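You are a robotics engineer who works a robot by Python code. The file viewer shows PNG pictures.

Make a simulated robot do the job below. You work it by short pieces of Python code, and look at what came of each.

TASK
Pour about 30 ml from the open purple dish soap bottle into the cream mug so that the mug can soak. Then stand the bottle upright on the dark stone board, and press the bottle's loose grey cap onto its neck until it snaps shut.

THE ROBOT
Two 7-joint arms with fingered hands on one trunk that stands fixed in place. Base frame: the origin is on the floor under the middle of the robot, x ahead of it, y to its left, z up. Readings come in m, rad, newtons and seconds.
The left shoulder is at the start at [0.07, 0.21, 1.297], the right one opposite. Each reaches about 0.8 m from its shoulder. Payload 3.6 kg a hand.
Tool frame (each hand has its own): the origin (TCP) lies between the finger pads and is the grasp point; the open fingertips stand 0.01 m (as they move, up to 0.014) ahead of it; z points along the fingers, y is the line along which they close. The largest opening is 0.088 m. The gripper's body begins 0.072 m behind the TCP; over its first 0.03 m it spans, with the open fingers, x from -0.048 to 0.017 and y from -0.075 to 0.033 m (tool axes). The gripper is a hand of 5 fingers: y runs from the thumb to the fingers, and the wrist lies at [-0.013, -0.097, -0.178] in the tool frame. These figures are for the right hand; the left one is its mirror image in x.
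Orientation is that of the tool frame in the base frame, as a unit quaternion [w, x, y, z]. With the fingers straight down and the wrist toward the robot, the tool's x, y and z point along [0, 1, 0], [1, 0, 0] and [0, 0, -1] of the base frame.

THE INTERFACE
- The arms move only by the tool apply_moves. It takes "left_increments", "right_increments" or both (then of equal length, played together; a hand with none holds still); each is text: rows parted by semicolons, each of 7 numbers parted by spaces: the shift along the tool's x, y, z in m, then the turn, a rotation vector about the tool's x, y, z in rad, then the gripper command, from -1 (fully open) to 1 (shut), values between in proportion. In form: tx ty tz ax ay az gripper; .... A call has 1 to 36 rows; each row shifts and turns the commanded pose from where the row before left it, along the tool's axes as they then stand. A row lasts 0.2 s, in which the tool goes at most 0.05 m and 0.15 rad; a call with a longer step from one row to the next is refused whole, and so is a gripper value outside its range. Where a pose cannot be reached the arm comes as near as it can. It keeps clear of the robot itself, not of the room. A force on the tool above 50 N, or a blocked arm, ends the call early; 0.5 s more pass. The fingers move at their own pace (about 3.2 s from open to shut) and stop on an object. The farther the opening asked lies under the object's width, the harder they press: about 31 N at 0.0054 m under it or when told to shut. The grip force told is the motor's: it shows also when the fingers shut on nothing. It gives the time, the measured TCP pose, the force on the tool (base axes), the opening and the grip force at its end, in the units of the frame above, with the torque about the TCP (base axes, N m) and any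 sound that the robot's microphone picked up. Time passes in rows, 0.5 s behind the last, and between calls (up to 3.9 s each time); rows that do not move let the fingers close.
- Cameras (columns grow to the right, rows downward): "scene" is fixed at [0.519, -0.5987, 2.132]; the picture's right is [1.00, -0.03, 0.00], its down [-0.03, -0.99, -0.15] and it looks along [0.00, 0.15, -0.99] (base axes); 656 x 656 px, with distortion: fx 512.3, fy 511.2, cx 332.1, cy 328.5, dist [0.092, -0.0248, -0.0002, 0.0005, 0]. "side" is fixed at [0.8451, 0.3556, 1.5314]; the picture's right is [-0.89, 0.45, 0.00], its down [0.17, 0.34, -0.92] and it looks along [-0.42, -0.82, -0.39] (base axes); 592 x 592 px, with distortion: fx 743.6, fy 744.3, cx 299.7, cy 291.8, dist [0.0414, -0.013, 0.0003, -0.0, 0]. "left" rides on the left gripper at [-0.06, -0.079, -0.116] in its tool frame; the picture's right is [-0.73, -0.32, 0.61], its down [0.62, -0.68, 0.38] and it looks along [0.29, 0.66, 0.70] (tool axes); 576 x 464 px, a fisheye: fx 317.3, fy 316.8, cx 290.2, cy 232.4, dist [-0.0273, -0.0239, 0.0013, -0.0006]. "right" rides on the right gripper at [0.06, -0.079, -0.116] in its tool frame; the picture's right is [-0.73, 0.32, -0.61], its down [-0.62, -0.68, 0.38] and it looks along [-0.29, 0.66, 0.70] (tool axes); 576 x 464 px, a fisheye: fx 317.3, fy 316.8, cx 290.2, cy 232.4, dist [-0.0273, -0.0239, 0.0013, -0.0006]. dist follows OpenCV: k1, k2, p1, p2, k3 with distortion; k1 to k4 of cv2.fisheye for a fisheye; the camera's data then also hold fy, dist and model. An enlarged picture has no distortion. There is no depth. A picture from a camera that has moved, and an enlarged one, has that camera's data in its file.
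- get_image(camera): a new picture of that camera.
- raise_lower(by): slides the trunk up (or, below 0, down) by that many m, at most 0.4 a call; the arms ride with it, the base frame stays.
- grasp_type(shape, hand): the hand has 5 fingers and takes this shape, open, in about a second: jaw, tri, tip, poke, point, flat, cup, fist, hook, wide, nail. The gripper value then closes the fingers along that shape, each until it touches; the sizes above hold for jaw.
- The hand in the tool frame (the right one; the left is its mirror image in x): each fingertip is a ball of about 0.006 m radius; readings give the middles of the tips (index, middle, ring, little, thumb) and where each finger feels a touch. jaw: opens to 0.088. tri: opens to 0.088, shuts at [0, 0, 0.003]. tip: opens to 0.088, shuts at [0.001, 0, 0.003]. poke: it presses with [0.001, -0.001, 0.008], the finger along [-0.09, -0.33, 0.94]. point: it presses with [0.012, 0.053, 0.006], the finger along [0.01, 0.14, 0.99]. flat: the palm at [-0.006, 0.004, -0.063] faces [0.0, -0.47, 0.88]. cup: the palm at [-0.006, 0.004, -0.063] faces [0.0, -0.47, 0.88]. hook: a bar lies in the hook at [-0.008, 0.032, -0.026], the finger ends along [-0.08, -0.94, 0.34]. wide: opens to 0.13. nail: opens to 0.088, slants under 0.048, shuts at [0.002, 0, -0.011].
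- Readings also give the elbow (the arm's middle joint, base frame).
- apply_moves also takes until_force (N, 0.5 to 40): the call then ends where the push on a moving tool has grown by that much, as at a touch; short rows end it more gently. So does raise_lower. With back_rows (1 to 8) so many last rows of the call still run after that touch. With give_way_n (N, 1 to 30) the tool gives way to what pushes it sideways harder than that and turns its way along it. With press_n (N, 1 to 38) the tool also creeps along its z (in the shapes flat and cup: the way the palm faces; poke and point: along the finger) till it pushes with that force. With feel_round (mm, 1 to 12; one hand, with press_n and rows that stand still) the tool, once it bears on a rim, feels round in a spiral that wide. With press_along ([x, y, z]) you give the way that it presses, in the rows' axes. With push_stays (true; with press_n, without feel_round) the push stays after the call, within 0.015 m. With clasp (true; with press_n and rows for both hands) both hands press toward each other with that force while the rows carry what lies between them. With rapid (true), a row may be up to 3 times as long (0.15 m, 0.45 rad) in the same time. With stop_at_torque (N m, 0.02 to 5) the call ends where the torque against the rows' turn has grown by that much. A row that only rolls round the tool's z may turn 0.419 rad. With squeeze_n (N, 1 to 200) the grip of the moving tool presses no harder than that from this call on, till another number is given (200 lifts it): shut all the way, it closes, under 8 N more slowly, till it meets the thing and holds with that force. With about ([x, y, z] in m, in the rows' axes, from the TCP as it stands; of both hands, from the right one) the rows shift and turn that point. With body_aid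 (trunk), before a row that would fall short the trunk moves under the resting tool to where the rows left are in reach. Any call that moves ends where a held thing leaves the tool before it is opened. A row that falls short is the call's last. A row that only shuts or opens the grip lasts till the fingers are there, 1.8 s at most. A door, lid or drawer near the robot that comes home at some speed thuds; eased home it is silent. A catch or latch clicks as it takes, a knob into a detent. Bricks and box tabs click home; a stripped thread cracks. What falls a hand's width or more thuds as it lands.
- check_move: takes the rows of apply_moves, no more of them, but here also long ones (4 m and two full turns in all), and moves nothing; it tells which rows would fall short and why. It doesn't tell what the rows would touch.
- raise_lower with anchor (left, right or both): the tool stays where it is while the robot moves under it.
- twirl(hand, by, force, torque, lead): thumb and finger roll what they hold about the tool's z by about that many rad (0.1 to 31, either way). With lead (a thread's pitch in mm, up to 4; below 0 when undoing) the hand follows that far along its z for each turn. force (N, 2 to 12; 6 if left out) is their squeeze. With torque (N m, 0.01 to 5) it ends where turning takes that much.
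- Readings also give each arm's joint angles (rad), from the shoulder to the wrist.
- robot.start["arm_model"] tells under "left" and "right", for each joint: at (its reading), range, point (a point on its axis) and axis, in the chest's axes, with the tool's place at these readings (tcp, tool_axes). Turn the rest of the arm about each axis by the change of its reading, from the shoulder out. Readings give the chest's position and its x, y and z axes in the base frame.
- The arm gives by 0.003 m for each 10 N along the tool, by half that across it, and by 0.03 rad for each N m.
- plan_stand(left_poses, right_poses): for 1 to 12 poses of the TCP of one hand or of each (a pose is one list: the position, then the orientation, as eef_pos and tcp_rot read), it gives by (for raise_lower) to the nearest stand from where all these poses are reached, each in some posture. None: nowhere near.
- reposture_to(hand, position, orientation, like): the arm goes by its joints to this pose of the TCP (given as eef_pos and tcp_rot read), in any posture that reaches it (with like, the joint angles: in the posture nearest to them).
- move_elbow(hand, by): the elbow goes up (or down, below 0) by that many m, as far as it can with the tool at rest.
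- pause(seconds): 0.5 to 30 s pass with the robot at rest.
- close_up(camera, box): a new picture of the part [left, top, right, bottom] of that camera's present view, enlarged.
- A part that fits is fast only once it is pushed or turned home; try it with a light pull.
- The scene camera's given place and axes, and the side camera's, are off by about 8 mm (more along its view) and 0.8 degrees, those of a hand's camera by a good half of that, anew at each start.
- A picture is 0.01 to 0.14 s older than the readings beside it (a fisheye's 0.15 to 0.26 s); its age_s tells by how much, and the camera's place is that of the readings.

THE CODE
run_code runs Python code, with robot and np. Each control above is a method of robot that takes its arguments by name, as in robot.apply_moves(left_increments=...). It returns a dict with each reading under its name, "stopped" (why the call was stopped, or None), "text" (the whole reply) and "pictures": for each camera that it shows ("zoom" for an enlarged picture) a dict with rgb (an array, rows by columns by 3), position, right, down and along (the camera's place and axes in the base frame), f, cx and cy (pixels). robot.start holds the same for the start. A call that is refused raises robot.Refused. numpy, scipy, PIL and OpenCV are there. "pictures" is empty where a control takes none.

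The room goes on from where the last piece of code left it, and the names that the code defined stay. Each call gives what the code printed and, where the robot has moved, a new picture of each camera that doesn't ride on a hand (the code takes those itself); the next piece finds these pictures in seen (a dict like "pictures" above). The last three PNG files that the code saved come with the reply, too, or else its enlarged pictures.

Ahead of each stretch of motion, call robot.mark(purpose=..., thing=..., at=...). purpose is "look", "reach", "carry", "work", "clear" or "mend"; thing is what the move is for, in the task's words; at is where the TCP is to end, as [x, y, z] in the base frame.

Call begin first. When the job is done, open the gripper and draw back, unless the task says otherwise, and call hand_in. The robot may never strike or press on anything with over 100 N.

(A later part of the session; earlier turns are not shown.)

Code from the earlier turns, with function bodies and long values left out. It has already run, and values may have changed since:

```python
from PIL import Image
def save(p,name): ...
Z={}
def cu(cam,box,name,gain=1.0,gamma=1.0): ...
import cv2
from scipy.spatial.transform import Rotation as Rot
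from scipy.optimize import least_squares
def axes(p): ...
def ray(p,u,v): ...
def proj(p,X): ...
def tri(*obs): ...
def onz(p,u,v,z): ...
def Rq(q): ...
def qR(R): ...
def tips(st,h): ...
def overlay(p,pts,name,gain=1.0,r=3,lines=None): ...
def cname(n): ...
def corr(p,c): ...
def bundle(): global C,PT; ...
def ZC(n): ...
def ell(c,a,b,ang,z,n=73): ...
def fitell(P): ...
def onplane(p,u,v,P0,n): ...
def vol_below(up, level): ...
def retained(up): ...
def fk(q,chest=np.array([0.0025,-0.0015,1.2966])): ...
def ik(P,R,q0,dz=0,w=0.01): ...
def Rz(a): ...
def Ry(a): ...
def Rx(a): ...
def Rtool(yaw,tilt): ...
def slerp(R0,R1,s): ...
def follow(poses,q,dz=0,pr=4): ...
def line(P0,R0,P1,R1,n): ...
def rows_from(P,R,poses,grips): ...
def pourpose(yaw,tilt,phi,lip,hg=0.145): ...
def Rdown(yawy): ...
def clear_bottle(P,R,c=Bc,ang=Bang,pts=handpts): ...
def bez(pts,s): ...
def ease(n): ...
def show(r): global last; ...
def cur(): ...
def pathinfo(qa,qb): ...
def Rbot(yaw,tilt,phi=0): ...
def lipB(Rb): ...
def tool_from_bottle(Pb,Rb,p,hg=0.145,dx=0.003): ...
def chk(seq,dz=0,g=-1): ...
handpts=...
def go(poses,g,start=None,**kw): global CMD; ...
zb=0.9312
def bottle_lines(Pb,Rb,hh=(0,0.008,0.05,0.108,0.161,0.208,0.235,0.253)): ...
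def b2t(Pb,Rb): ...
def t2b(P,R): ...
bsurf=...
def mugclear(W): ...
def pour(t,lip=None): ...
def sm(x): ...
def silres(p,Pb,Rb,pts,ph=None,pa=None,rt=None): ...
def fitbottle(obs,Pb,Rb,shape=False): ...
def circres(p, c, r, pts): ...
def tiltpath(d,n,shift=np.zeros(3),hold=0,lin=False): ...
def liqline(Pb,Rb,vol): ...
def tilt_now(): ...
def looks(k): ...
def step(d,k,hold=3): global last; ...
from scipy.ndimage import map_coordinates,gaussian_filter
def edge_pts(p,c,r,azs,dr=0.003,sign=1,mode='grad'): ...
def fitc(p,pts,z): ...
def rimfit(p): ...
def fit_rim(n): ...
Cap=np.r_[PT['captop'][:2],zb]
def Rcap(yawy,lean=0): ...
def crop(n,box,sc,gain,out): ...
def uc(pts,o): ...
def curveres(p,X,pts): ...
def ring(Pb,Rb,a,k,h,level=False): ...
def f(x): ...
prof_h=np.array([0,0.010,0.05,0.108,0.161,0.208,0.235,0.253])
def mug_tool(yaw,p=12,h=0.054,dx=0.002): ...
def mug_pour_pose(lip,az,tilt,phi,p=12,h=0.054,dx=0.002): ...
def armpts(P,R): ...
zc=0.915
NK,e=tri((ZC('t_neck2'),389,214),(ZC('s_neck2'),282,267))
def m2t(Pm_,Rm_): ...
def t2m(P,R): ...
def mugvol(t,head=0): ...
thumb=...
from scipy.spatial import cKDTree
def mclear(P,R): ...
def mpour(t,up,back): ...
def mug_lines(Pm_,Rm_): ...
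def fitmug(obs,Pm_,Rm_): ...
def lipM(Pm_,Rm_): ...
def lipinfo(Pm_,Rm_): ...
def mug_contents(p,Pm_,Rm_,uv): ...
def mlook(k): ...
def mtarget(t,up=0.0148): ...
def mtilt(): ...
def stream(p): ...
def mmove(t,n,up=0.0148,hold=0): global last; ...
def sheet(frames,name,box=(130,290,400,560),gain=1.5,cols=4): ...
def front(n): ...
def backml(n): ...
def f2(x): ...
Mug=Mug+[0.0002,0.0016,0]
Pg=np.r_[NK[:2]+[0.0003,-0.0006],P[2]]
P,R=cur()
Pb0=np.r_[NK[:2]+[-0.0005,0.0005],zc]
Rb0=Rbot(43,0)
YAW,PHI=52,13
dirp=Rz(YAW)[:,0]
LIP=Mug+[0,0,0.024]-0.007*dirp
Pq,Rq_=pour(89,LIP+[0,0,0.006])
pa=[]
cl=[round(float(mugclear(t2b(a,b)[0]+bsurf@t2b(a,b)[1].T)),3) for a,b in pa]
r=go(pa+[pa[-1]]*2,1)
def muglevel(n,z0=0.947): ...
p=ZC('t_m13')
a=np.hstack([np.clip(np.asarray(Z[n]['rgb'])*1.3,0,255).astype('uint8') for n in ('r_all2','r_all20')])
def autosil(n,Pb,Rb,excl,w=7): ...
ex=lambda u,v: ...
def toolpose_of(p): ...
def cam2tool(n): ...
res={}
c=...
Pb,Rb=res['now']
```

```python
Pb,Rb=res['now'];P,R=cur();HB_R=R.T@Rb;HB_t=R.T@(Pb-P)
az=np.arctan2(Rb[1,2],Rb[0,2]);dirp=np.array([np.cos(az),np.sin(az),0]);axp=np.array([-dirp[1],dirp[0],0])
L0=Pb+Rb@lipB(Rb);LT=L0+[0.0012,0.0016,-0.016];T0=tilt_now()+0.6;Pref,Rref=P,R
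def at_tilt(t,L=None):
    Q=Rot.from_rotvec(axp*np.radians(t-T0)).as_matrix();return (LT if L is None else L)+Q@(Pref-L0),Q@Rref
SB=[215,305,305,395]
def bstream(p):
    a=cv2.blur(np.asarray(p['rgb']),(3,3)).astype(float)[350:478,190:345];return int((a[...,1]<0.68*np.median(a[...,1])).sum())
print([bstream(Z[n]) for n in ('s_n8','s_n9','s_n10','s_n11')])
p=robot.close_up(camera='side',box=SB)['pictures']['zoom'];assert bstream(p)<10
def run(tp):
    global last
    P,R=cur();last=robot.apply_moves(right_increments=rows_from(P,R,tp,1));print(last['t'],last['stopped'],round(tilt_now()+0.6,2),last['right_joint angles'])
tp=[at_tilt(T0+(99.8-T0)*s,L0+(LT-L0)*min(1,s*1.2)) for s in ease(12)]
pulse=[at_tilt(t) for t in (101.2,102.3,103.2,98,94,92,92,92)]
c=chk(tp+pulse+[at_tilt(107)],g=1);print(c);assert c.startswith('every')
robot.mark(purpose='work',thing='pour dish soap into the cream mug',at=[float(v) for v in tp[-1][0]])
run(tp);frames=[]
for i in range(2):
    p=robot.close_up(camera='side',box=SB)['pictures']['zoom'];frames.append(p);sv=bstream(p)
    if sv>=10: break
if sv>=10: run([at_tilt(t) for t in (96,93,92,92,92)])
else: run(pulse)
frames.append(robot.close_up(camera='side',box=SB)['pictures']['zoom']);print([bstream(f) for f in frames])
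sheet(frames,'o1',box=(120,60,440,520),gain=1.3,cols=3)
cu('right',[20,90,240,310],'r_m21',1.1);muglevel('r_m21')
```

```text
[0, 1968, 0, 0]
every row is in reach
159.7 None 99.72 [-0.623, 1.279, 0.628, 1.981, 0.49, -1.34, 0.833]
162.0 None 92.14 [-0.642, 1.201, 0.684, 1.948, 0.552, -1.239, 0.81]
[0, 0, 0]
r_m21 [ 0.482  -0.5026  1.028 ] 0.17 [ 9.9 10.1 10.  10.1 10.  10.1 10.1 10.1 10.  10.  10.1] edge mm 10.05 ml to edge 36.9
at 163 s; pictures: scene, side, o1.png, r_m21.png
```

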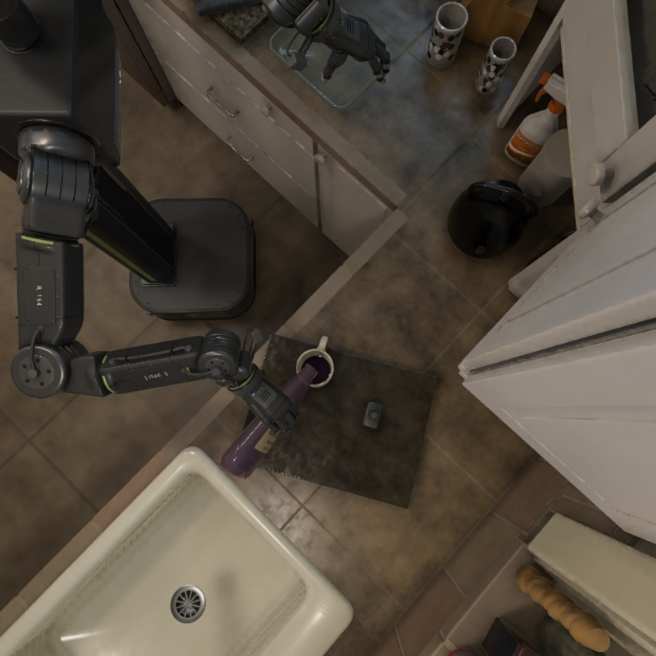

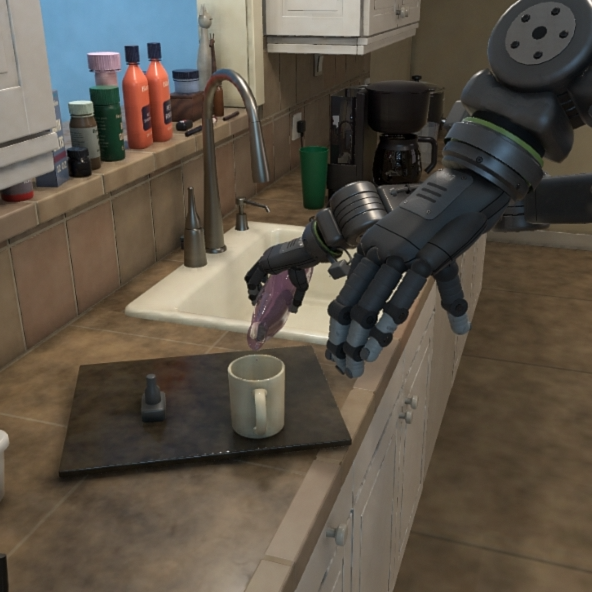

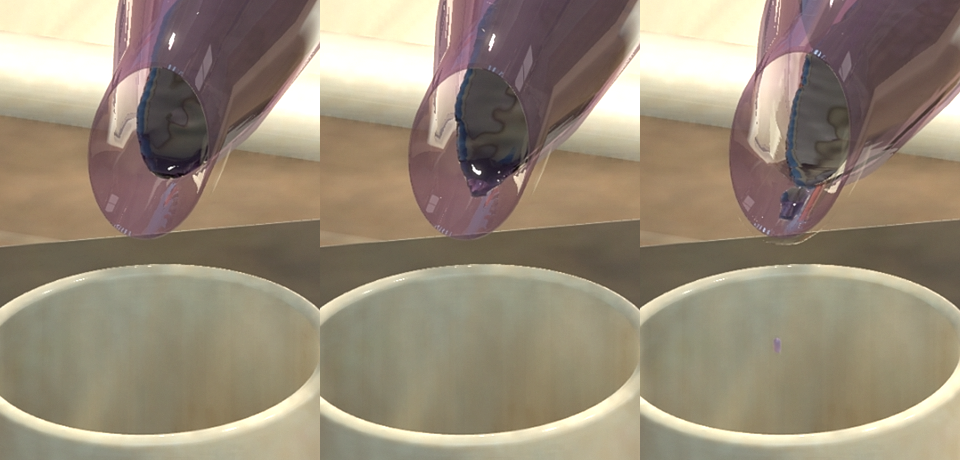

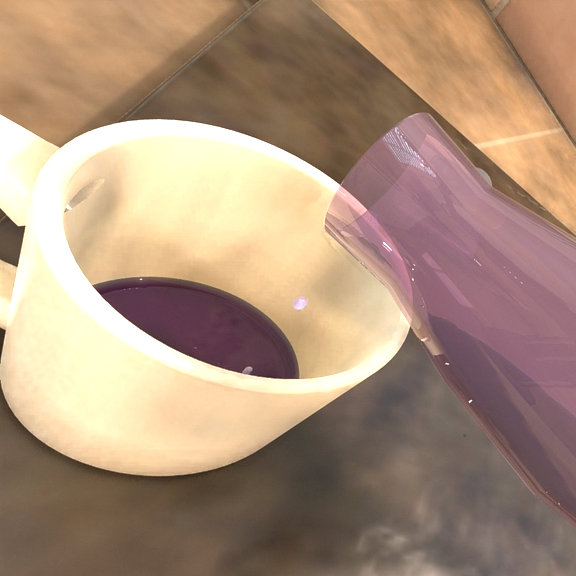

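```python
cu('right',[20,90,240,310],'r_m22',1.1);muglevel('r_m22')
cu('right',[20,110,150,240],'r_z22',1.1);muglevel('r_z22')
cu('side',SB,'s_n22',1.3)
```

```text
r_m22 [ 0.482  -0.5028  1.028 ] 0.16 [9.2 9.3 9.2 9.2 9.2 9.1 8.8 9.3 9.2 9.3 9.3] edge mm 9.2 ml to edge 33.8
r_z22 [ 0.482  -0.5028  1.0279] 0.16 [9.4 9.4 9.4 9.4 9.3 9.2 8.8 9.3 9.3 9.4 9.5] edge mm 9.36 ml to edge 34.4
at 167 s; pictures: r_m22.png, r_z22.png, s_n22.png
```

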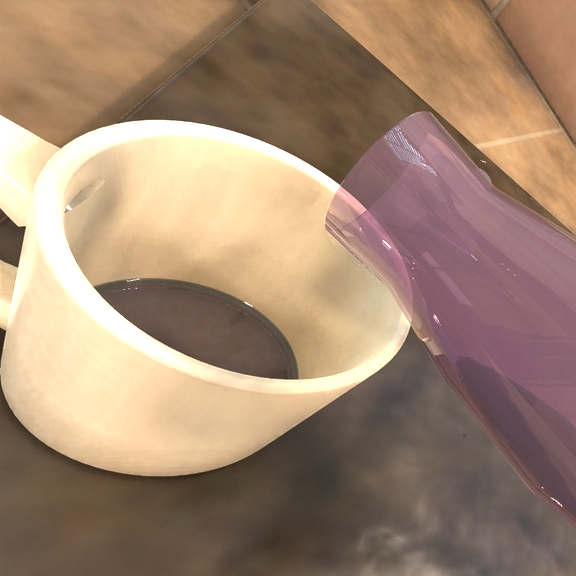

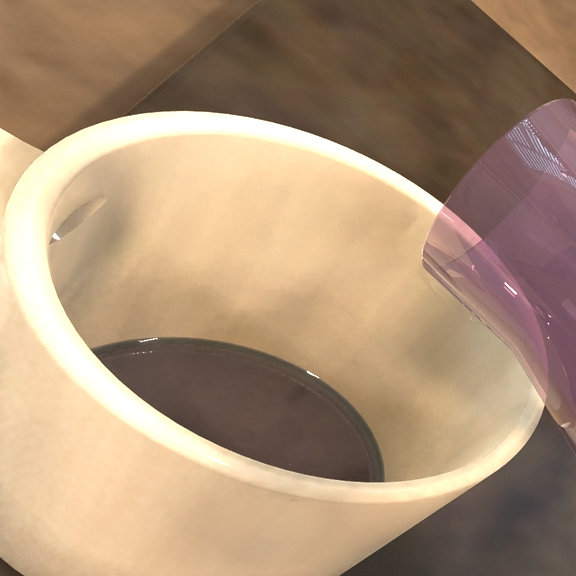

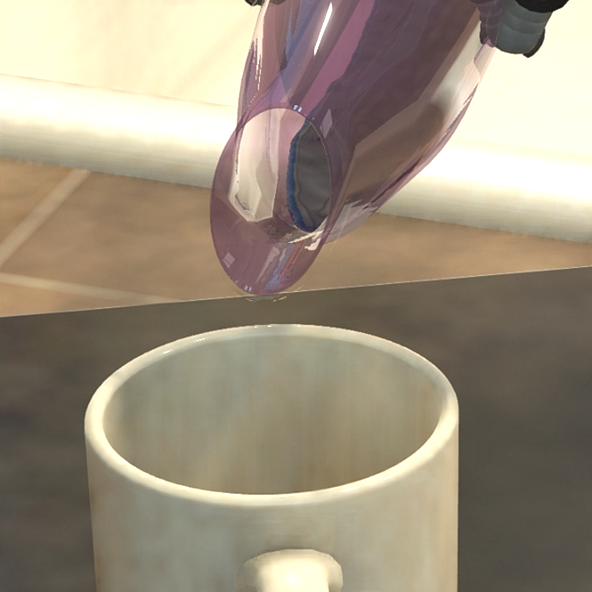

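```python
P,R=cur()
def capseq(pos,b,lean,Ps,Rs,n=1):
    Pc=Cap+[0,0,0.013];Rc=Rcap(-17,lean)
    Pu=Ps+[-0.01,0,0.16];Ru=Rtool(b,25)
    Pv=np.array([0.56,-0.59,1.16]);Rv=slerp(Ru,Rc,0.55)
    Pn_=np.r_[pos,1.20];Rn_=Rcap(b-90,lean);Pw=np.array([0.56,-0.61,1.17]);Rw=slerp(Rc,Rn_,0.3)
    return [(Pu,Ru)]+line(Pu,Ru,Pv,Rv,5)+line(Pv,Rv,Pc+[0,0,0.07],Rc,5)+[(Pc,Rc)]+line(Pc,Rc,Pw,Rw,6)+line(Pw,Rw,Pn_+[0,0,0.025],Rn_,6)+[(Pn_-[0,0,0.03],Rn_)]
for pos in ((0.42,-0.675),):
  for b in (12,30):
    for lean in (0,15):
        Ps,Rs=b2t(np.r_[pos,zb],Rbot(b,0))
        print(pos,b,lean,chk(line(P,R,Ps,Rs,6)+capseq(pos,b,lean,Ps,Rs),g=1))
```

```text
(0.42, -0.675) 12 0 right hand would fall short: row 18 (row 18: the arm is stretched; short by 0.024 m and 0.0 rad; another posture of the arm reaches the last pose; with body_aid the robot
(0.42, -0.675) 12 15 right hand would fall short: row 29, 30, 31 (row 29: joint 3, 6 at its end (1 is at the shoulder); short by 0.023 m and 0.105 rad; another posture of the arm reaches the 
(0.42, -0.675) 30 0 right hand would fall short: row 18 (row 18: the arm is stretched; short by 0.024 m and 0.0 rad; another posture of the arm reaches the last pose; with body_aid the robot
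(0.42, -0.675) 30 15 right hand would fall short: row 30, 31 (row 30: joint 3, 6 at its end (1 is at the shoulder); short by 0.028 m and 0.087 rad; another posture of the arm reaches the last
at 167 s; pictures: scene, side
```

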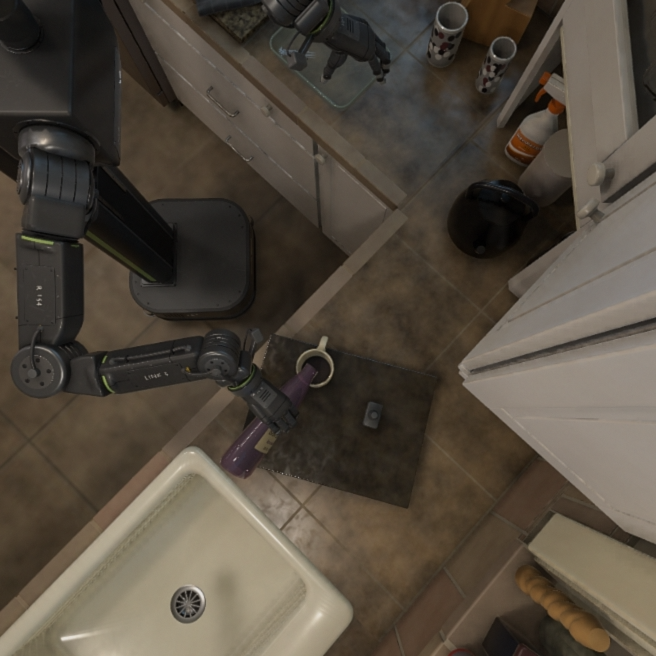

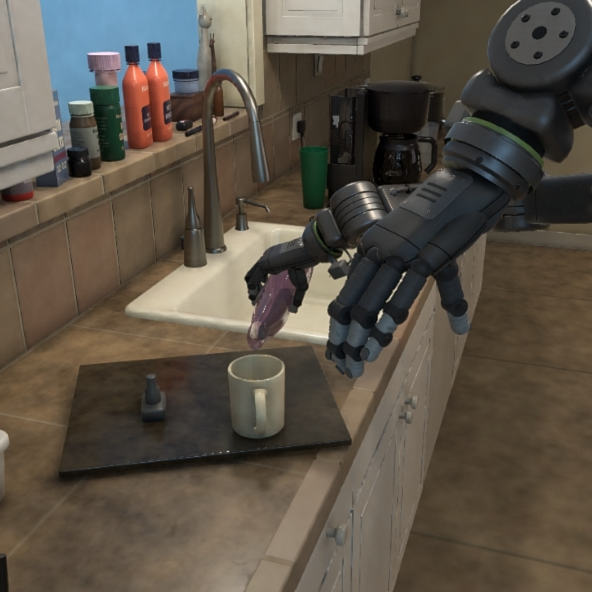

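```python
SET=np.array([0.42,-0.672]);BETA=22
P,R=cur();Pb,Rb=t2b(P,R);L=Pb+Rb@lipB(Rb)
Ps,Rs=b2t(np.r_[SET,zb+0.012],Rbot(BETA,0))
un=[]
for s in np.linspace(0,1,29)[1:]:
    Rr=slerp(R,Rs,sm(s));Pl=L+Rr@R.T@(P-L)+[0,0,0.20*sm(s)]
    Pd=P+(Ps-P)*sm(s)+np.array([0,0,0.02])*np.sin(np.pi*sm(s));w=sm((s-0.2)/0.5)
    un.append((Pl*(1-w)+Pd*w,Rr))
cl=[]
for a,b in un:
    Pb,Rb=t2b(a,b);W=Pb+bsurf@Rb.T;cl.append((round(np.degrees(np.arccos(min(1,Rb[2,2])))),round(float(mugclear(W)),3),round(float(W[:,2].min()-zb),3)))
print(cl)
c=chk(un,g=1);print(c);assert c.startswith('every') and min(v[1] for v in cl)>0.013 and min(v[2] for v in cl)>0.008
robot.mark(purpose='carry',thing='purple dish soap bottle, to the dark stone board',at=[float(v) for v in Ps-[0,0,0.012]])
r=go(un,1)
Pb,Rb=t2b(*cur())
cu('side',[160,205,340,385],'s_h2');overlay(ZC('s_h2'),None,'s_h2',1.8,lines=bottle_lines(Pb,Rb,(0.01,0.161,0.253)))
cu('scene',[235,395,335,495],'t_h2');overlay(ZC('t_h2'),None,'t_h2',2,lines=bottle_lines(Pb,Rb,(0.01,0.161,0.253)))
```

```text
[(91, 0.019, 0.097), (90, 0.02, 0.095), (89, 0.022, 0.092), (87, 0.024, 0.087), (84, 0.028, 0.082), (81, 0.031, 0.076), (77, 0.035, 0.07), (73, 0.039, 0.063), (69, 0.043, 0.057), (65, 0.047, 0.051), (60, 0.052, 0.046), (56, 0.056, 0.042), (51, 0.062, 0.037), (46, 0.069, 0.033), (41, 0.076, 0.03), (36, 0.083, 0.026), (31, 0.09, 0.023), (27, 0.095, 0.019), (22, 0.099, 0.016), (18, 0.101, 0.014), (14, 0.101, 0.013), (11, 0.101, 0.012), (8, 0.101, 0.011), (5, 0.1, 0.011), (3, 0.099, 0.011), (1, 0.098, 0.012), (0, 0.097, 0.012), (0, 0.097, 0.012)]
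every row is in reach
t 172.7 stopped None
  right_eef_pos [0.4261, -0.6743, 1.087]
  right_tcp_rot [-0.129, 0.756, 0.158, 0.622]
  right_force [-1.1, -0.2, -1.0]
  right_wrist_torque [-0.04, 0.02, 0.02]
  right_opening 0.0371
  right_gripper_force 29.6
  right_shape jaw
  right_fingertips [[0.0039, 0.0287, 0.0032], [-0.0092, 0.0287, 0.0034], [-0.023, 0.0288, 0.0004], [-0.0368, 0.026, -0.0094], [0.0003, -0.0279, 0.0024]]
  right_touch [[0.0043, 0.0257, 0.0036], [-0.0087, 0.0267, 0.0042], [-0.023, 0.025, -0.0007], [-0.0352, 0.0231, -0.009], [0.0004, -0.0253, 0.0022]]
  right_joint angles [-0.162, 0.674, 0.941, 1.339, 1.611, -0.74, 0.391]
  right_elbow [0.049, -0.4209, 1.0705]
  right joints allow a turn about the tool's z of [1.745, -1.047]
  chest position [0.0033, -0.0032, 1.2971]
 err mm [ 1.8203 -0.2739 -1.0459] deg [-0.0316  0.131  -0.0907]
at 174 s; pictures: scene, side, s_h2.png, t_h2.png
```

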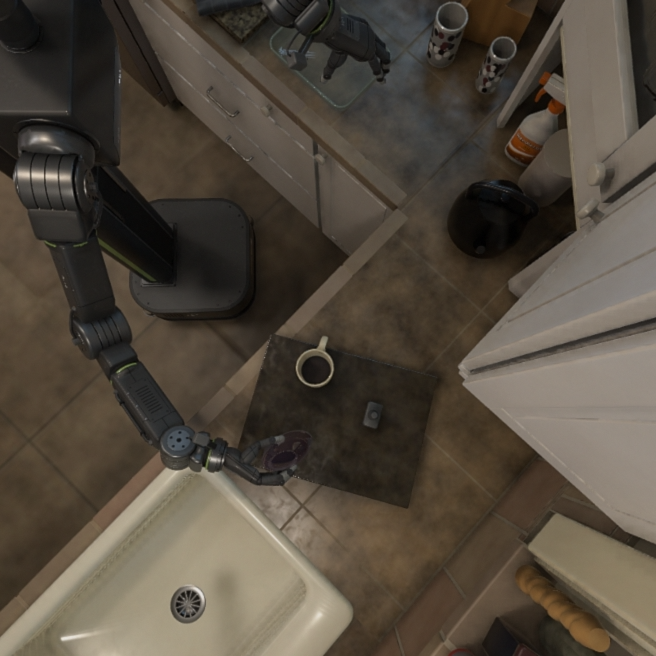

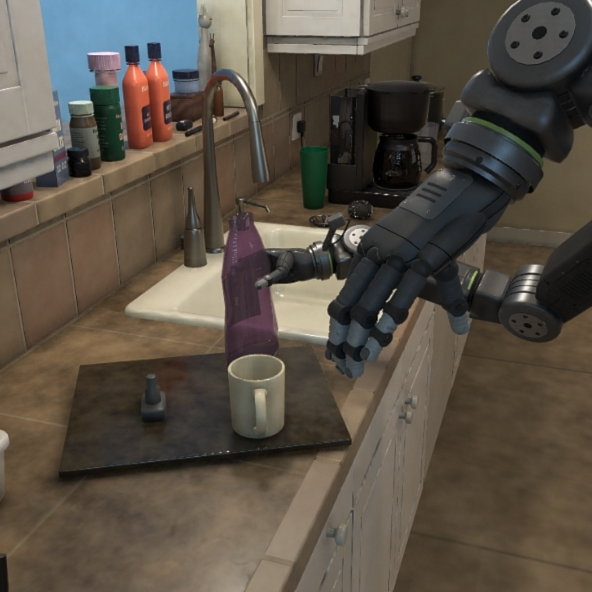

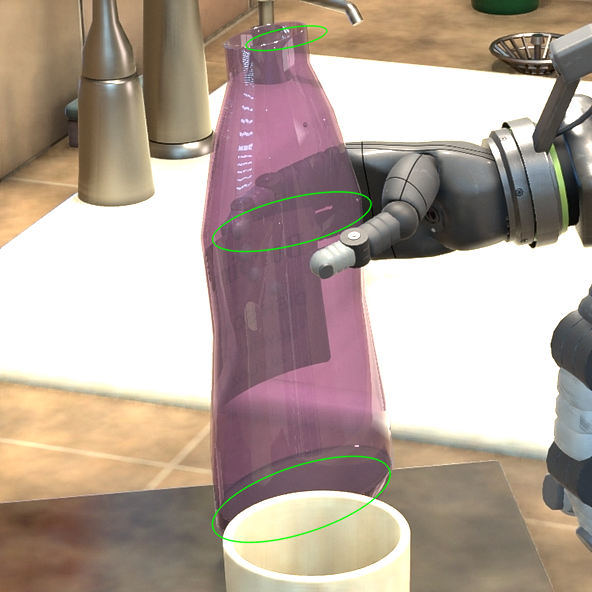

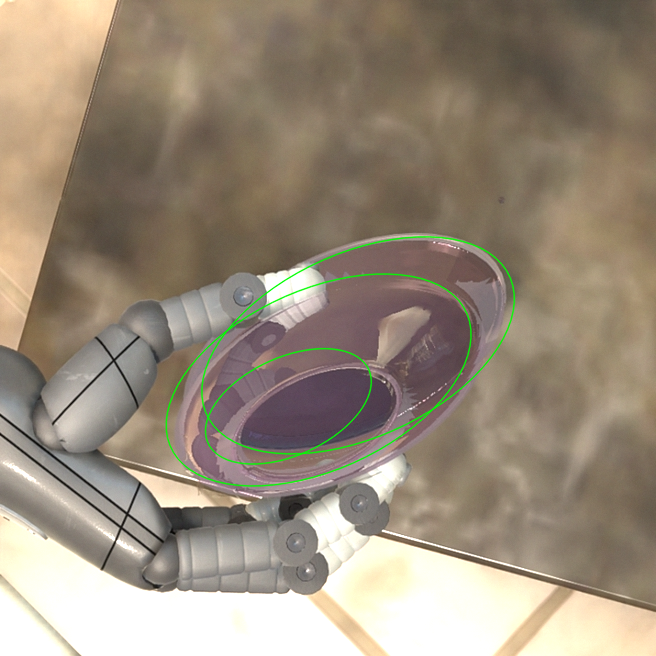

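```python
ob={'t_h2':[(330,255),(380,239),(440,234),(490,254),(510,295),(500,340),(470,390),(420,445),(350,483),(270,497),(210,482),(181,440),(195,385)],
's_h2':[(223,44),(260,27),(300,22),(226,80),(213,135),(202,235),(212,335),(211,440),(213,510),(308,62),(335,110),(365,200),(366,310),(385,400),(391,460)]}
Pb,Rb=fitbottle(ob,*t2b(*cur()))
print(Pb,Rb,Pb+Rb[:,2]*0.253,tri((ZC('t_h2'),321,421),(ZC('s_h2'),264,36)))
P,R=cur();HB_R=R.T@Rb;HB_t=R.T@(Pb-P)
yaw=np.degrees(np.arctan2(Rb[1,0],Rb[0,0]));print(yaw)
assert np.degrees(np.arccos(Rb[2,2]))<4
Pt,Rt=b2t(np.r_[Pb[:2],Pb[2]-0.004],Rbot(yaw,0))
tp=line(P,R,Pt,Rt,4)+[(Pt-[0,0,0.002*i],Rt) for i in range(1,11)]
r=go(tp,1,until_force=3);print(t2b(*cur()))
```

```text
shift mm [ 2.879  -4.1518  1.1966] rot [2.1589 1.5462 0.6242] [0. 0.] res [-0.3 -0.1  0.4 -0.1  0.  -0.2 -0.4  0.4  0.5 -0.1 -0.6  0.3 -0.9  0.8 -0.3  0.2  0.9  0.5 -0.4 -0.6 -0.9  0.4  0.   1.8  3.2 -0.9 -0.2  0.1]
[ 0.42   -0.6715  0.9435] [[ 0.9231 -0.3824  0.0415]
 [ 0.3835  0.9232 -0.0241]
 [-0.0291  0.0382  0.9988]] [ 0.4305 -0.6776  1.1962] (array([ 0.4312, -0.6764,  1.1961]), [0.0003, 0.0003])
22.56319365539385
t 176.4 stopped stopped in row 11 (right hand): the force on the tool changed by as much as was asked; the commanded pose now lies on the row's line, as far along as the tool got
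  right_eef_pos [0.4211, -0.6717, 1.0751]
  right_tcp_rot [-0.12, 0.743, 0.17, 0.636]
  right_force [0.3, 0.0, 0.0]
  right_wrist_torque [0.04, 0.0, -0.03]
  right_opening 0.0369
  right_gripper_force 28.3
  right_shape jaw
  right_fingertips [[0.0051, 0.029, 0.0034], [-0.0073, 0.0293, 0.0031], [-0.023, 0.0288, 0.0004], [-0.0368, 0.0263, -0.0112], [0.0003, -0.0279, 0.0024]]
  right_touch [[0.0047, 0.0258, 0.0032], [-0.0075, 0.0251, 0.0026], [-0.0232, 0.0242, 0.0], [-0.0353, 0.0232, -0.0103], [0.0006, -0.0251, 0.0022]]
  right_joint angles [-0.129, 0.621, 0.972, 1.309, 1.676, -0.764, 0.248]
  right_elbow [0.0558, -0.4087, 1.0625]
  right joints allow a turn about the tool's z of [1.745, -0.873]
  chest position [0.0034, -0.0033, 1.2971]
 err mm [ 0.9616 -0.8643 11.947 ] deg [ 0.1839 -0.0962  0.3998]
(array([ 0.4212, -0.672 ,  0.9315]), array([[ 0.9208, -0.3901, -0.0017],
       [ 0.3901,  0.9208, -0.0032],
       [ 0.0028,  0.0023,  1.    ]]))
at 177 s; pictures: scene, side
```

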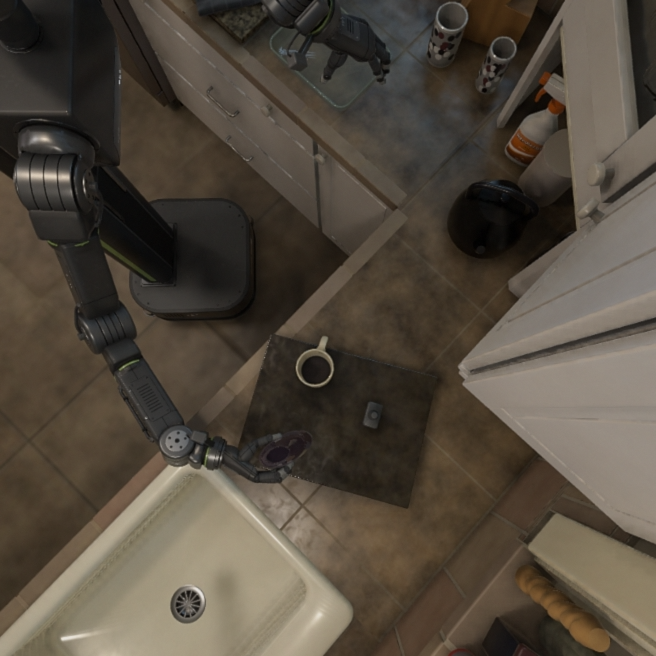

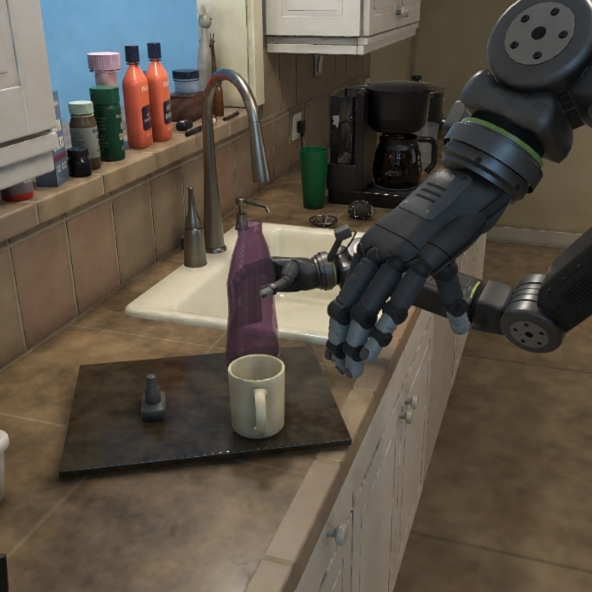

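```python
B2=np.array([0.4212,-0.672]);B2ang=np.radians(23)
tc=ZC('t_cap');cu('scene',[345,385,405,445],'t_cap2',1.8)
capc=np.array([onz(tc,u,v,zb+0.017) for u,v in [(247,200),(192,415),(411,245),(355,460),(285,183),(395,211),(210,447),(322,477)]])
ex_,ey_=Rz(73.3)[:,0],Rz(-16.7)[:,0]
cy=(capc[:4]@ey_).mean();cx=(capc[4:]@ex_).mean();Cap=cx*ex_+cy*ey_+[0,0,zb];print(Cap,PT['captop'],np.ptp(capc[:4]@ey_),np.ptp(capc[4:]@ex_))
P,R=cur();Rc=Rcap(-16.7)
Pc=Cap+[0,0,0.0135]+0.003*ex_
DZ=-0.095
Ph=Pc+[0,0,0.025-DZ]
def path_to_cap():
    out=[]
    for s in ease(27):
        Pp=bez([P,P+[-0.03,-0.012,0.20],P+[-0.01,0.0,0.27],Ph+[0,0,0.2],Ph],s)
        out.append((Pp,slerp(R,Rc,0.12*sm(s/0.3)+0.88*sm((s-0.3)/0.7))))
    return out
pa=path_to_cap()
bs=np.r_[B2,zb]+bsurf@Rz(23).T;kb=cKDTree(bs)
q=np.array(last['right_joint angles'])
for a,b in pa[1::2]:
    q,e,pts=ik(a,b,q,w=0.05);fa=np.vstack([np.linspace(pts[3],pts[5],12),a+b@[-0.013,-0.06,-0.125]])
    print(a,round(float(kb.query(a+np.vstack([handpts,thumb])@b.T)[0].min()),3),'forearm axis',round(float(kb.query(fa)[0].min()),3),round(e,2))
print(max(np.linalg.norm(a[0]-b[0]) for a,b in zip(pa,pa[1:])),max(Rot.from_matrix(a[1]@b[1].T).magnitude() for a,b in zip(pa,pa[1:])))
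print(chk(pa+[(Ph-[0,0,0.035],Rc)]))
print(mugclear(Pc+np.vstack([handpts,thumb])@Rc.T))
```

```text
[ 0.6083 -0.6071  0.9312] [ 0.6088 -0.6069  0.9938] 0.03497398845928135 0.056374265090924636
[ 0.4172 -0.6732  1.103 ] 0.018 forearm axis 0.101 0.0
[ 0.413  -0.6748  1.141 ] 0.022 forearm axis 0.114 0.0
[ 0.4113 -0.6753  1.1827] 0.028 forearm axis 0.127 0.0
[ 0.4151 -0.6737  1.2217] 0.035 forearm axis 0.134 0.0
[ 0.4268 -0.6691  1.2521] 0.044 forearm axis 0.142 0.0
[ 0.4476 -0.6613  1.2698] 0.062 forearm axis 0.146 0.0
[ 0.4765 -0.6508  1.2722] 0.078 forearm axis 0.149 0.0
[ 0.5102 -0.6387  1.259 ] 0.078 forearm axis 0.152 0.0
[ 0.5441 -0.6268  1.232 ] 0.085 forearm axis 0.146 0.0
[ 0.5731 -0.6166  1.1947] 0.096 forearm axis 0.137 0.0
[ 0.5938 -0.6095  1.1523] 0.096 forearm axis 0.131 0.0
[ 0.6051 -0.6056  1.1109] 0.096 forearm axis 0.126 0.01
[ 0.6089 -0.6043  1.077 ] 0.096 forearm axis 0.123 0.08
0.02437910793630875 0.14215943817972462
every row is in reach
0.035014591589197834
at 177 s; pictures: scene, side, t_cap2.png
```

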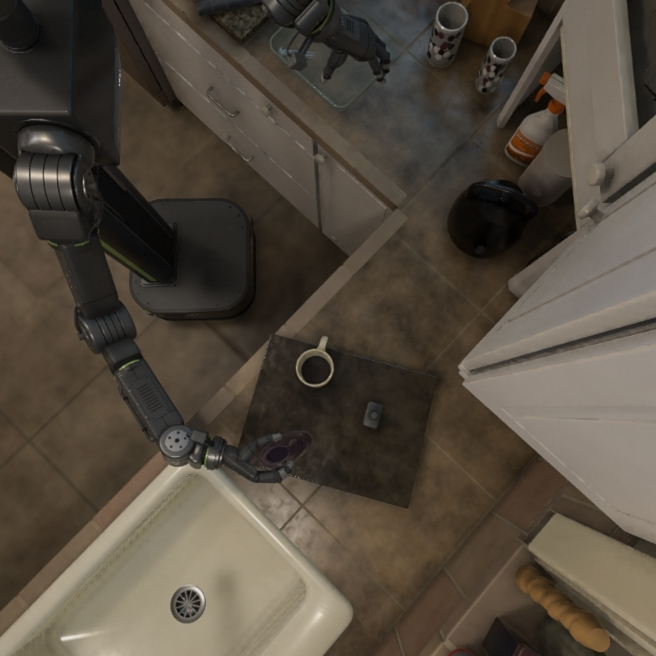

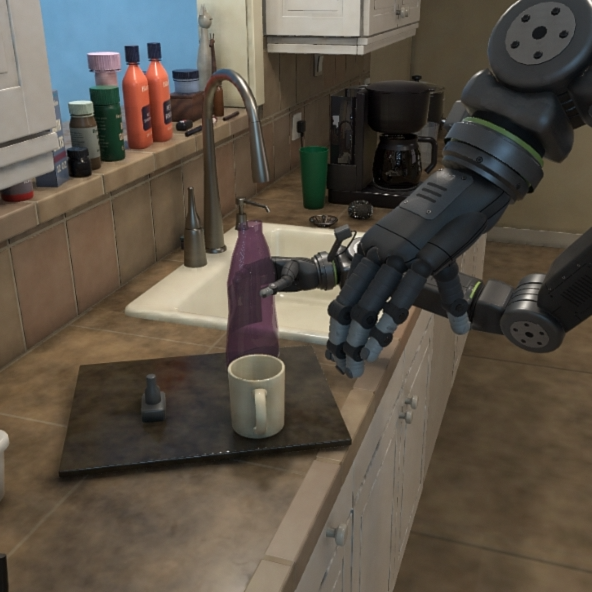

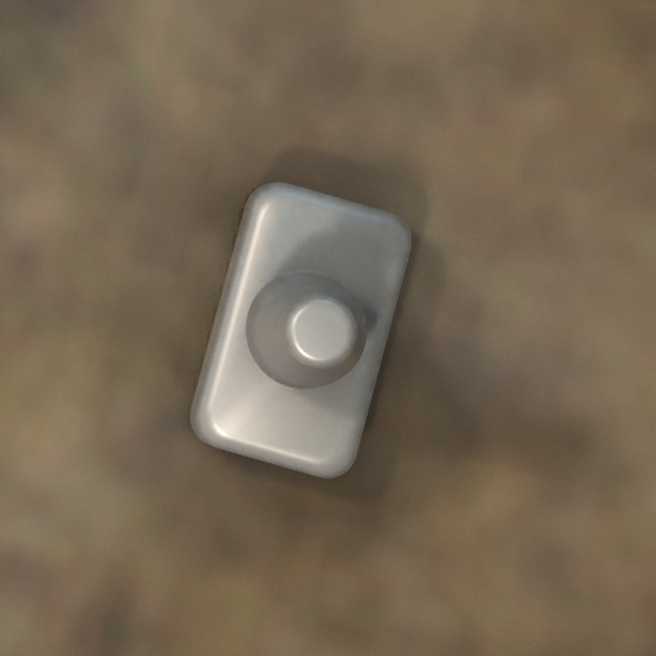

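```python
Pc=Cap+[0,0,0.0152]+0.003*ex_
robot.mark(purpose='clear',thing='purple dish soap bottle',at=[float(v) for v in P])
r=go([(P,R)]*2,-1)
print(r['right_opening']);assert r['right_opening']>0.07
P,R=cur();pa=path_to_cap()
robot.mark(purpose='reach',thing='grey cap',at=[float(v) for v in Pc])
r=go(pa,[-1]*15+[-0.5]*12)
cu('scene',[250,415,320,485],'t_neck3',2.2)
cu('side',[215,195,285,265],'s_neck3',1.8)
Z['r_c0']=robot.get_image(camera='right')['pictures']['right']
def cap_lines(c,Rk):
    b=np.array([[1,1],[1,-1],[-1,-1],[-1,1],[1,1]])*[0.0282,0.0175]
    return [c+np.c_[b,np.full(5,h)]@Rk.T for h in (0,0.021)]+[c+ell([0,0],0.007,0.007,0,0.0622)@Rk.T]
overlay(ZC('r_c0'),None,'r_c0',1.3,lines=cap_lines(Cap,Rz(73.3)))
```

```text
t 179.2 stopped None
  left_mean force [0.18, 0.14, -0.07]
  right_eef_pos [0.4209, -0.6713, 1.0755]
  right_tcp_rot [-0.119, 0.743, 0.171, 0.636]
  right_force [0.2, -0.2, 0.5]
  right_mean force [0.08, -0.05, 0.03]
  right_wrist_torque [-0.02, 0.01, 0.02]
  right_opening 0.0869
  right_gripper_force 0.0
  right_shape jaw
  right_fingertips [[0.0055, 0.047, 0.004], [-0.0086, 0.0502, 0.0037], [-0.0244, 0.0505, -0.0003], [-0.0365, 0.0482, -0.0173], [0.0003, -0.0515, 0.0009]]
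  right_joint angles [-0.129, 0.62, 0.972, 1.309, 1.676, -0.764, 0.248]
  right_elbow [0.0558, -0.4087, 1.0625]
  right joints allow a turn about the tool's z of [1.745, -0.873]
  chest position [0.0032, -0.0029, 1.2971]
 err mm [-0.2  0.4  0.4] deg [-0.158  -0.0332  0.0123]
0.0869
t 186.3 stopped None
  right_eef_pos [0.6073, -0.6047, 1.0632]
  right_tcp_rot [-0.001, 0.804, 0.595, 0.002]
  right_force [-0.4, -0.6, 0.8]
  right_wrist_torque [-0.01, -0.02, -0.01]
  right_opening 0.0639
  right_gripper_force 0.1
  right_shape jaw
  right_fingertips [[0.005, 0.0391, 0.0031], [-0.0091, 0.0393, 0.003], [-0.0235, 0.0399, 0.0002], [-0.0353, 0.0408, -0.0119], [0.0002, -0.0382, 0.0012]]
  right_joint angles [1.025, 0.934, -0.503, 0.744, 0.988, -1.066, -0.134]
  right_elbow [0.2469, -0.4496, 1.2198]
  right joints allow a turn about the tool's z of [1.222, -0.349]
  chest position [0.0048, -0.0023, 1.2976]
 err mm [-1.8954 -0.4887 -1.5   ] deg [ 0.2287 -0.1154 -0.2934]
at 186 s; pictures: scene, side, t_neck3.png, s_neck3.png, r_c0.png
```

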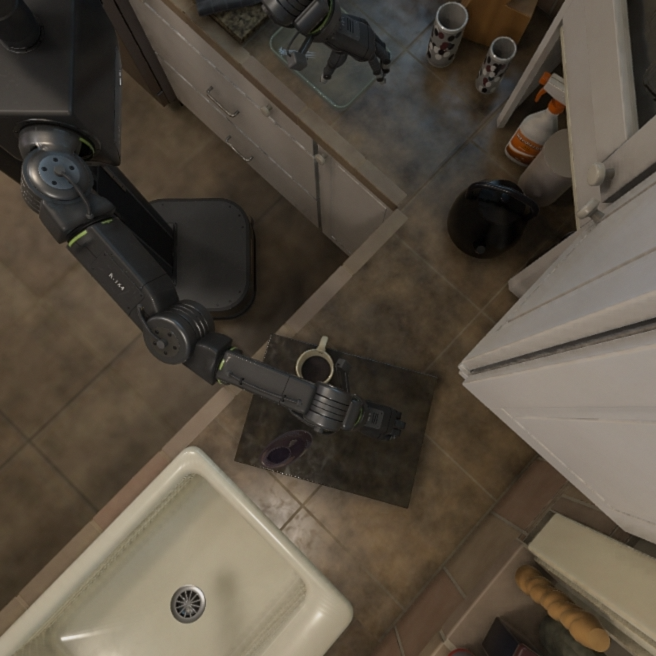

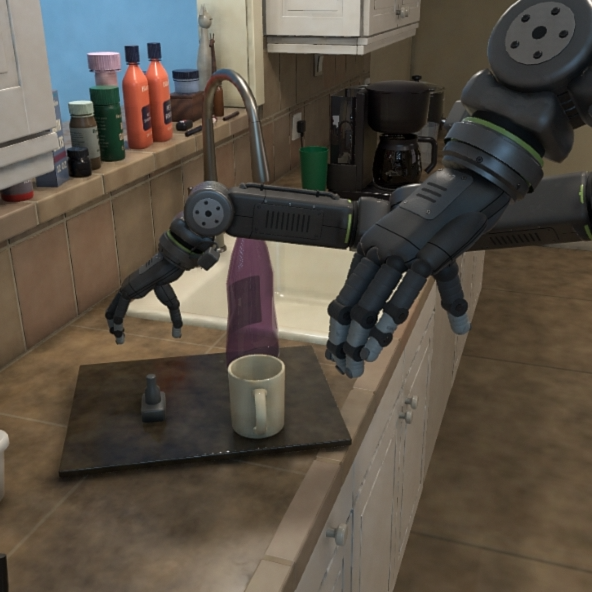

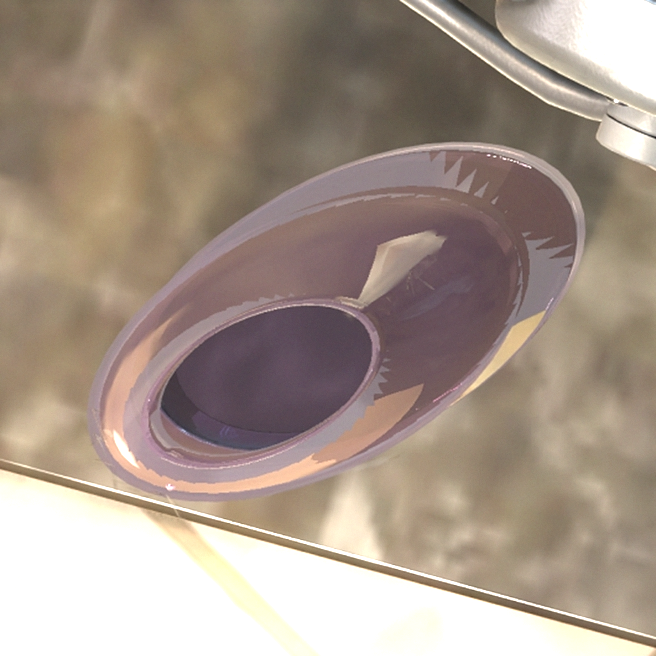

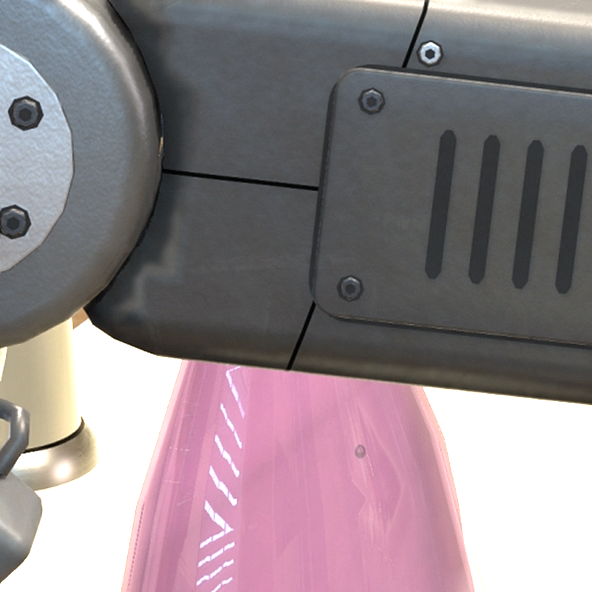

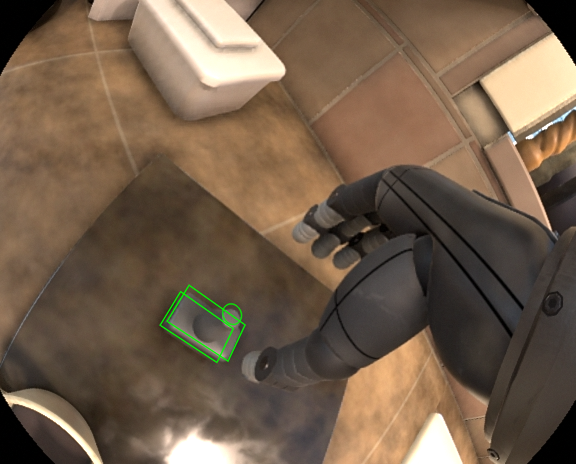

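```python
r=robot.raise_lower(by=-0.095);show(r)
Tv=tips(last,'right')
cu('side',[100,335,210,445],'s_c1');overlay(ZC('s_c1'),Tv,'s_c1',2,lines=cap_lines(Cap,Rz(73.3)))
cu('right',[190,200,380,390],'r_c1');overlay(ZC('r_c1'),Tv,'r_c1',1.6,lines=cap_lines(Cap,Rz(73.3)))
cu('side',[215,195,285,265],'s_neck3',1.8)
```

```text
t 188.2 stopped None
  right_eef_pos [0.6066, -0.6037, 0.9696]
  right_tcp_rot [-0.001, 0.804, 0.595, 0.002]
  right_force [-0.8, -0.6, -0.7]
  right_wrist_torque [-0.02, -0.01, 0.02]
  right_opening 0.0639
  right_gripper_force 0.1
  right_shape jaw
  right_fingertips [[0.005, 0.0391, 0.0031], [-0.0091, 0.0393, 0.003], [-0.0235, 0.0399, 0.0002], [-0.0353, 0.0408, -0.0119], [0.0002, -0.0382, 0.0012]]
  right_joint angles [1.016, 0.932, -0.487, 0.752, 0.979, -1.072, -0.133]
  right_elbow [0.2461, -0.4488, 1.1251]
  chest position [0.0033, -0.0015, 1.2034]
at 188 s; pictures: scene, side, s_c1.png, r_c1.png, s_neck3.png
```

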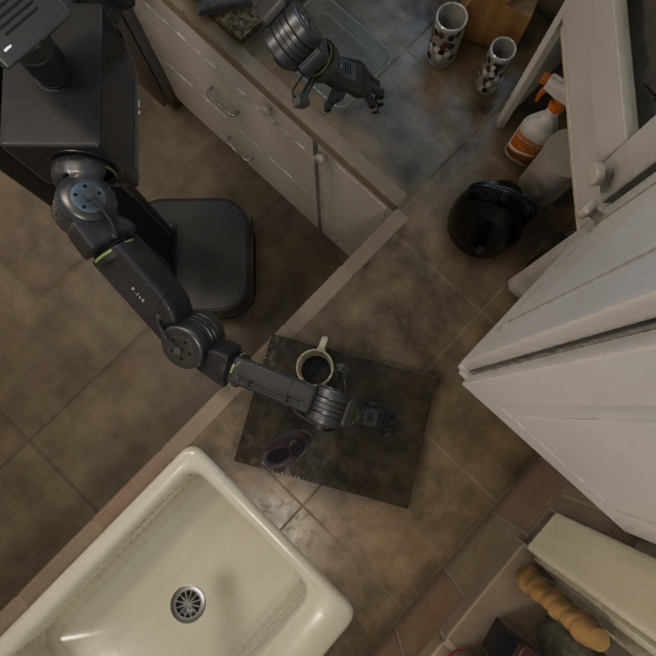

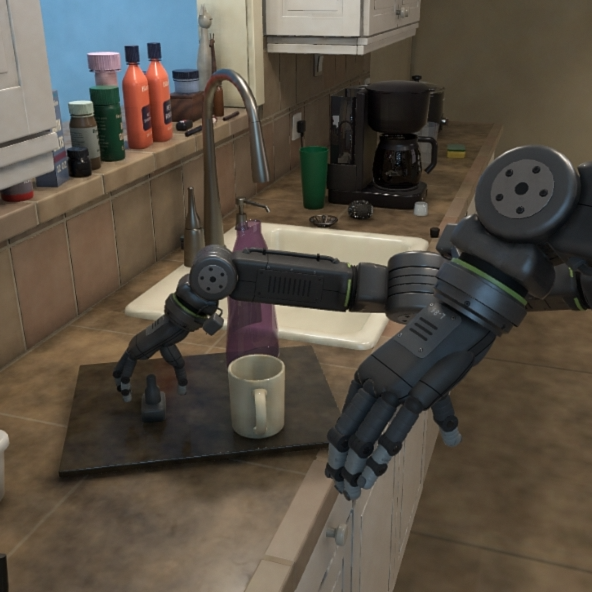

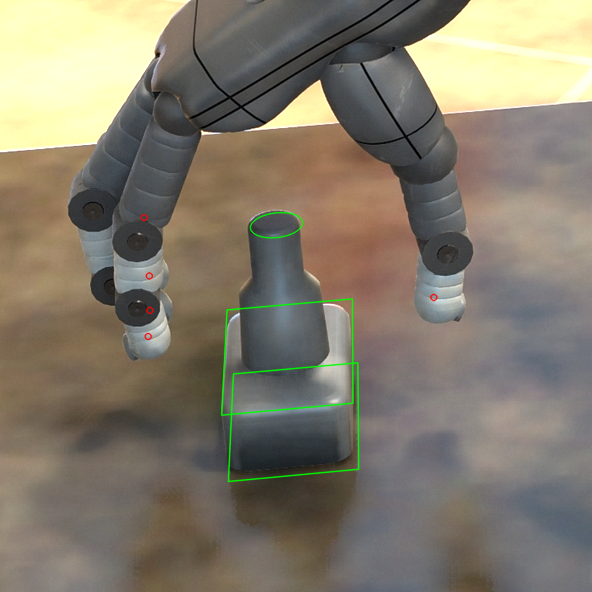

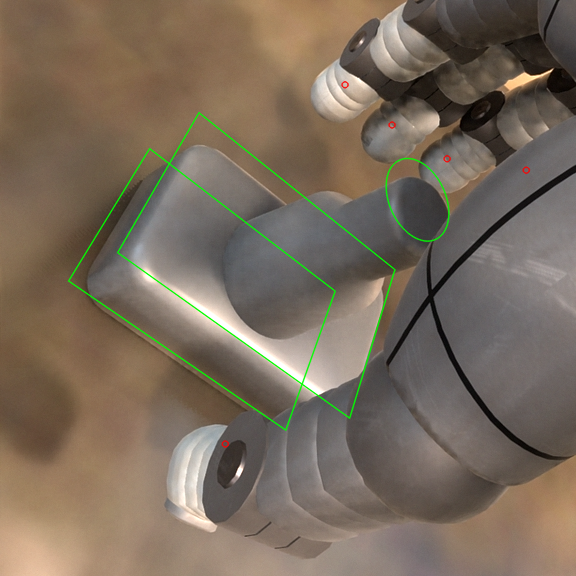

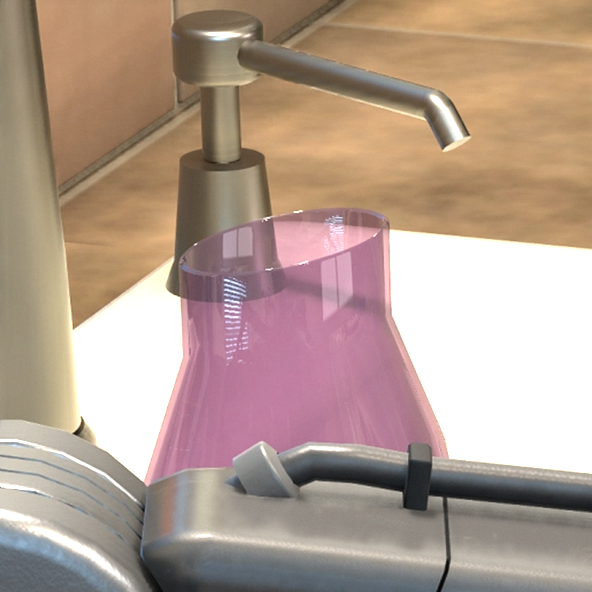

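```python
P,R=cur();Pt=Pc+0.0008*ey_
tp=[(P+(Pt-P)*s,slerp(R,Rc,s)) for s in ease(5)]
c=chk(tp);print(c);assert c.startswith('every')
r=go(tp,-0.5,until_force=4)
assert not r['stopped']
P,R=cur()
r=go([(P,R)]*2,1,squeeze_n=200)
cu('side',[100,335,210,445],'s_c2',2)
cu('right',[210,170,400,360],'r_c2',1.6);st_c2=last
cu('scene',[345,385,405,445],'t_c2',2)
```

```text
every row is in reach
t 190.0 stopped None
  right_eef_pos [0.6107, -0.6045, 0.9431]
  right_tcp_rot [0.002, 0.801, 0.598, 0.0]
  right_force [-0.1, -0.2, 0.8]
  right_wrist_torque [-0.02, -0.03, -0.01]
  right_opening 0.0639
  right_gripper_force 0.1
  right_shape jaw
  right_fingertips [[0.005, 0.0391, 0.0031], [-0.0091, 0.0393, 0.003], [-0.0235, 0.0399, 0.0002], [-0.0353, 0.0408, -0.0119], [0.0002, -0.0382, 0.0012]]
  right_joint angles [1.016, 0.892, -0.485, 0.665, 0.979, -1.012, -0.192]
  right_elbow [0.2525, -0.4417, 1.1156]
  right joints allow a turn about the tool's z of [1.047, -0.175]
  chest position [0.0036, -0.0017, 1.2034]
 err mm [ 0.7383 -0.0588 -3.3   ] deg [-0.1839 -0.1369  0.1876]
t 192.4 stopped None
  left_mean force [0.08, 0.09, -0.05]
  right_eef_pos [0.6109, -0.6044, 0.9431]
  right_tcp_rot [0.003, 0.801, 0.598, 0.0]
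  right_force [-0.2, 0.2, 0.5]
  right_mean force [0.01, 0.01, -0.1]
  right_wrist_torque [-0.04, 0.02, -0.03]
  right_opening 0.0238
  right_gripper_force 30.9
  right_shape jaw
  right_fingertips [[0.0002, 0.0199, 0.0035], [-0.0101, 0.0182, 0.0026], [-0.0237, 0.0163, -0.0004], [-0.037, 0.0151, -0.0102], [0.0045, -0.0201, 0.0016]]
  right_touch [[0.0014, 0.017, 0.0027], [-0.0088, 0.0154, 0.0027], [-0.0219, 0.0122, 0.0002], None, [0.0031, -0.0174, 0.0023]]
  right_joint angles [1.016, 0.892, -0.485, 0.665, 0.979, -1.011, -0.192]
  right_elbow [0.2579, -0.4391, 1.12]
  right joints allow a turn about the tool's z of [1.047, -0.175]
  chest position [0.0036, -0.0016, 1.2034]
 err mm [0.2 0.1 0. ] deg [-0.0919 -0.0686  0.    ]
at 192 s; pictures: scene, side, s_c2.png, r_c2.png, t_c2.png
```

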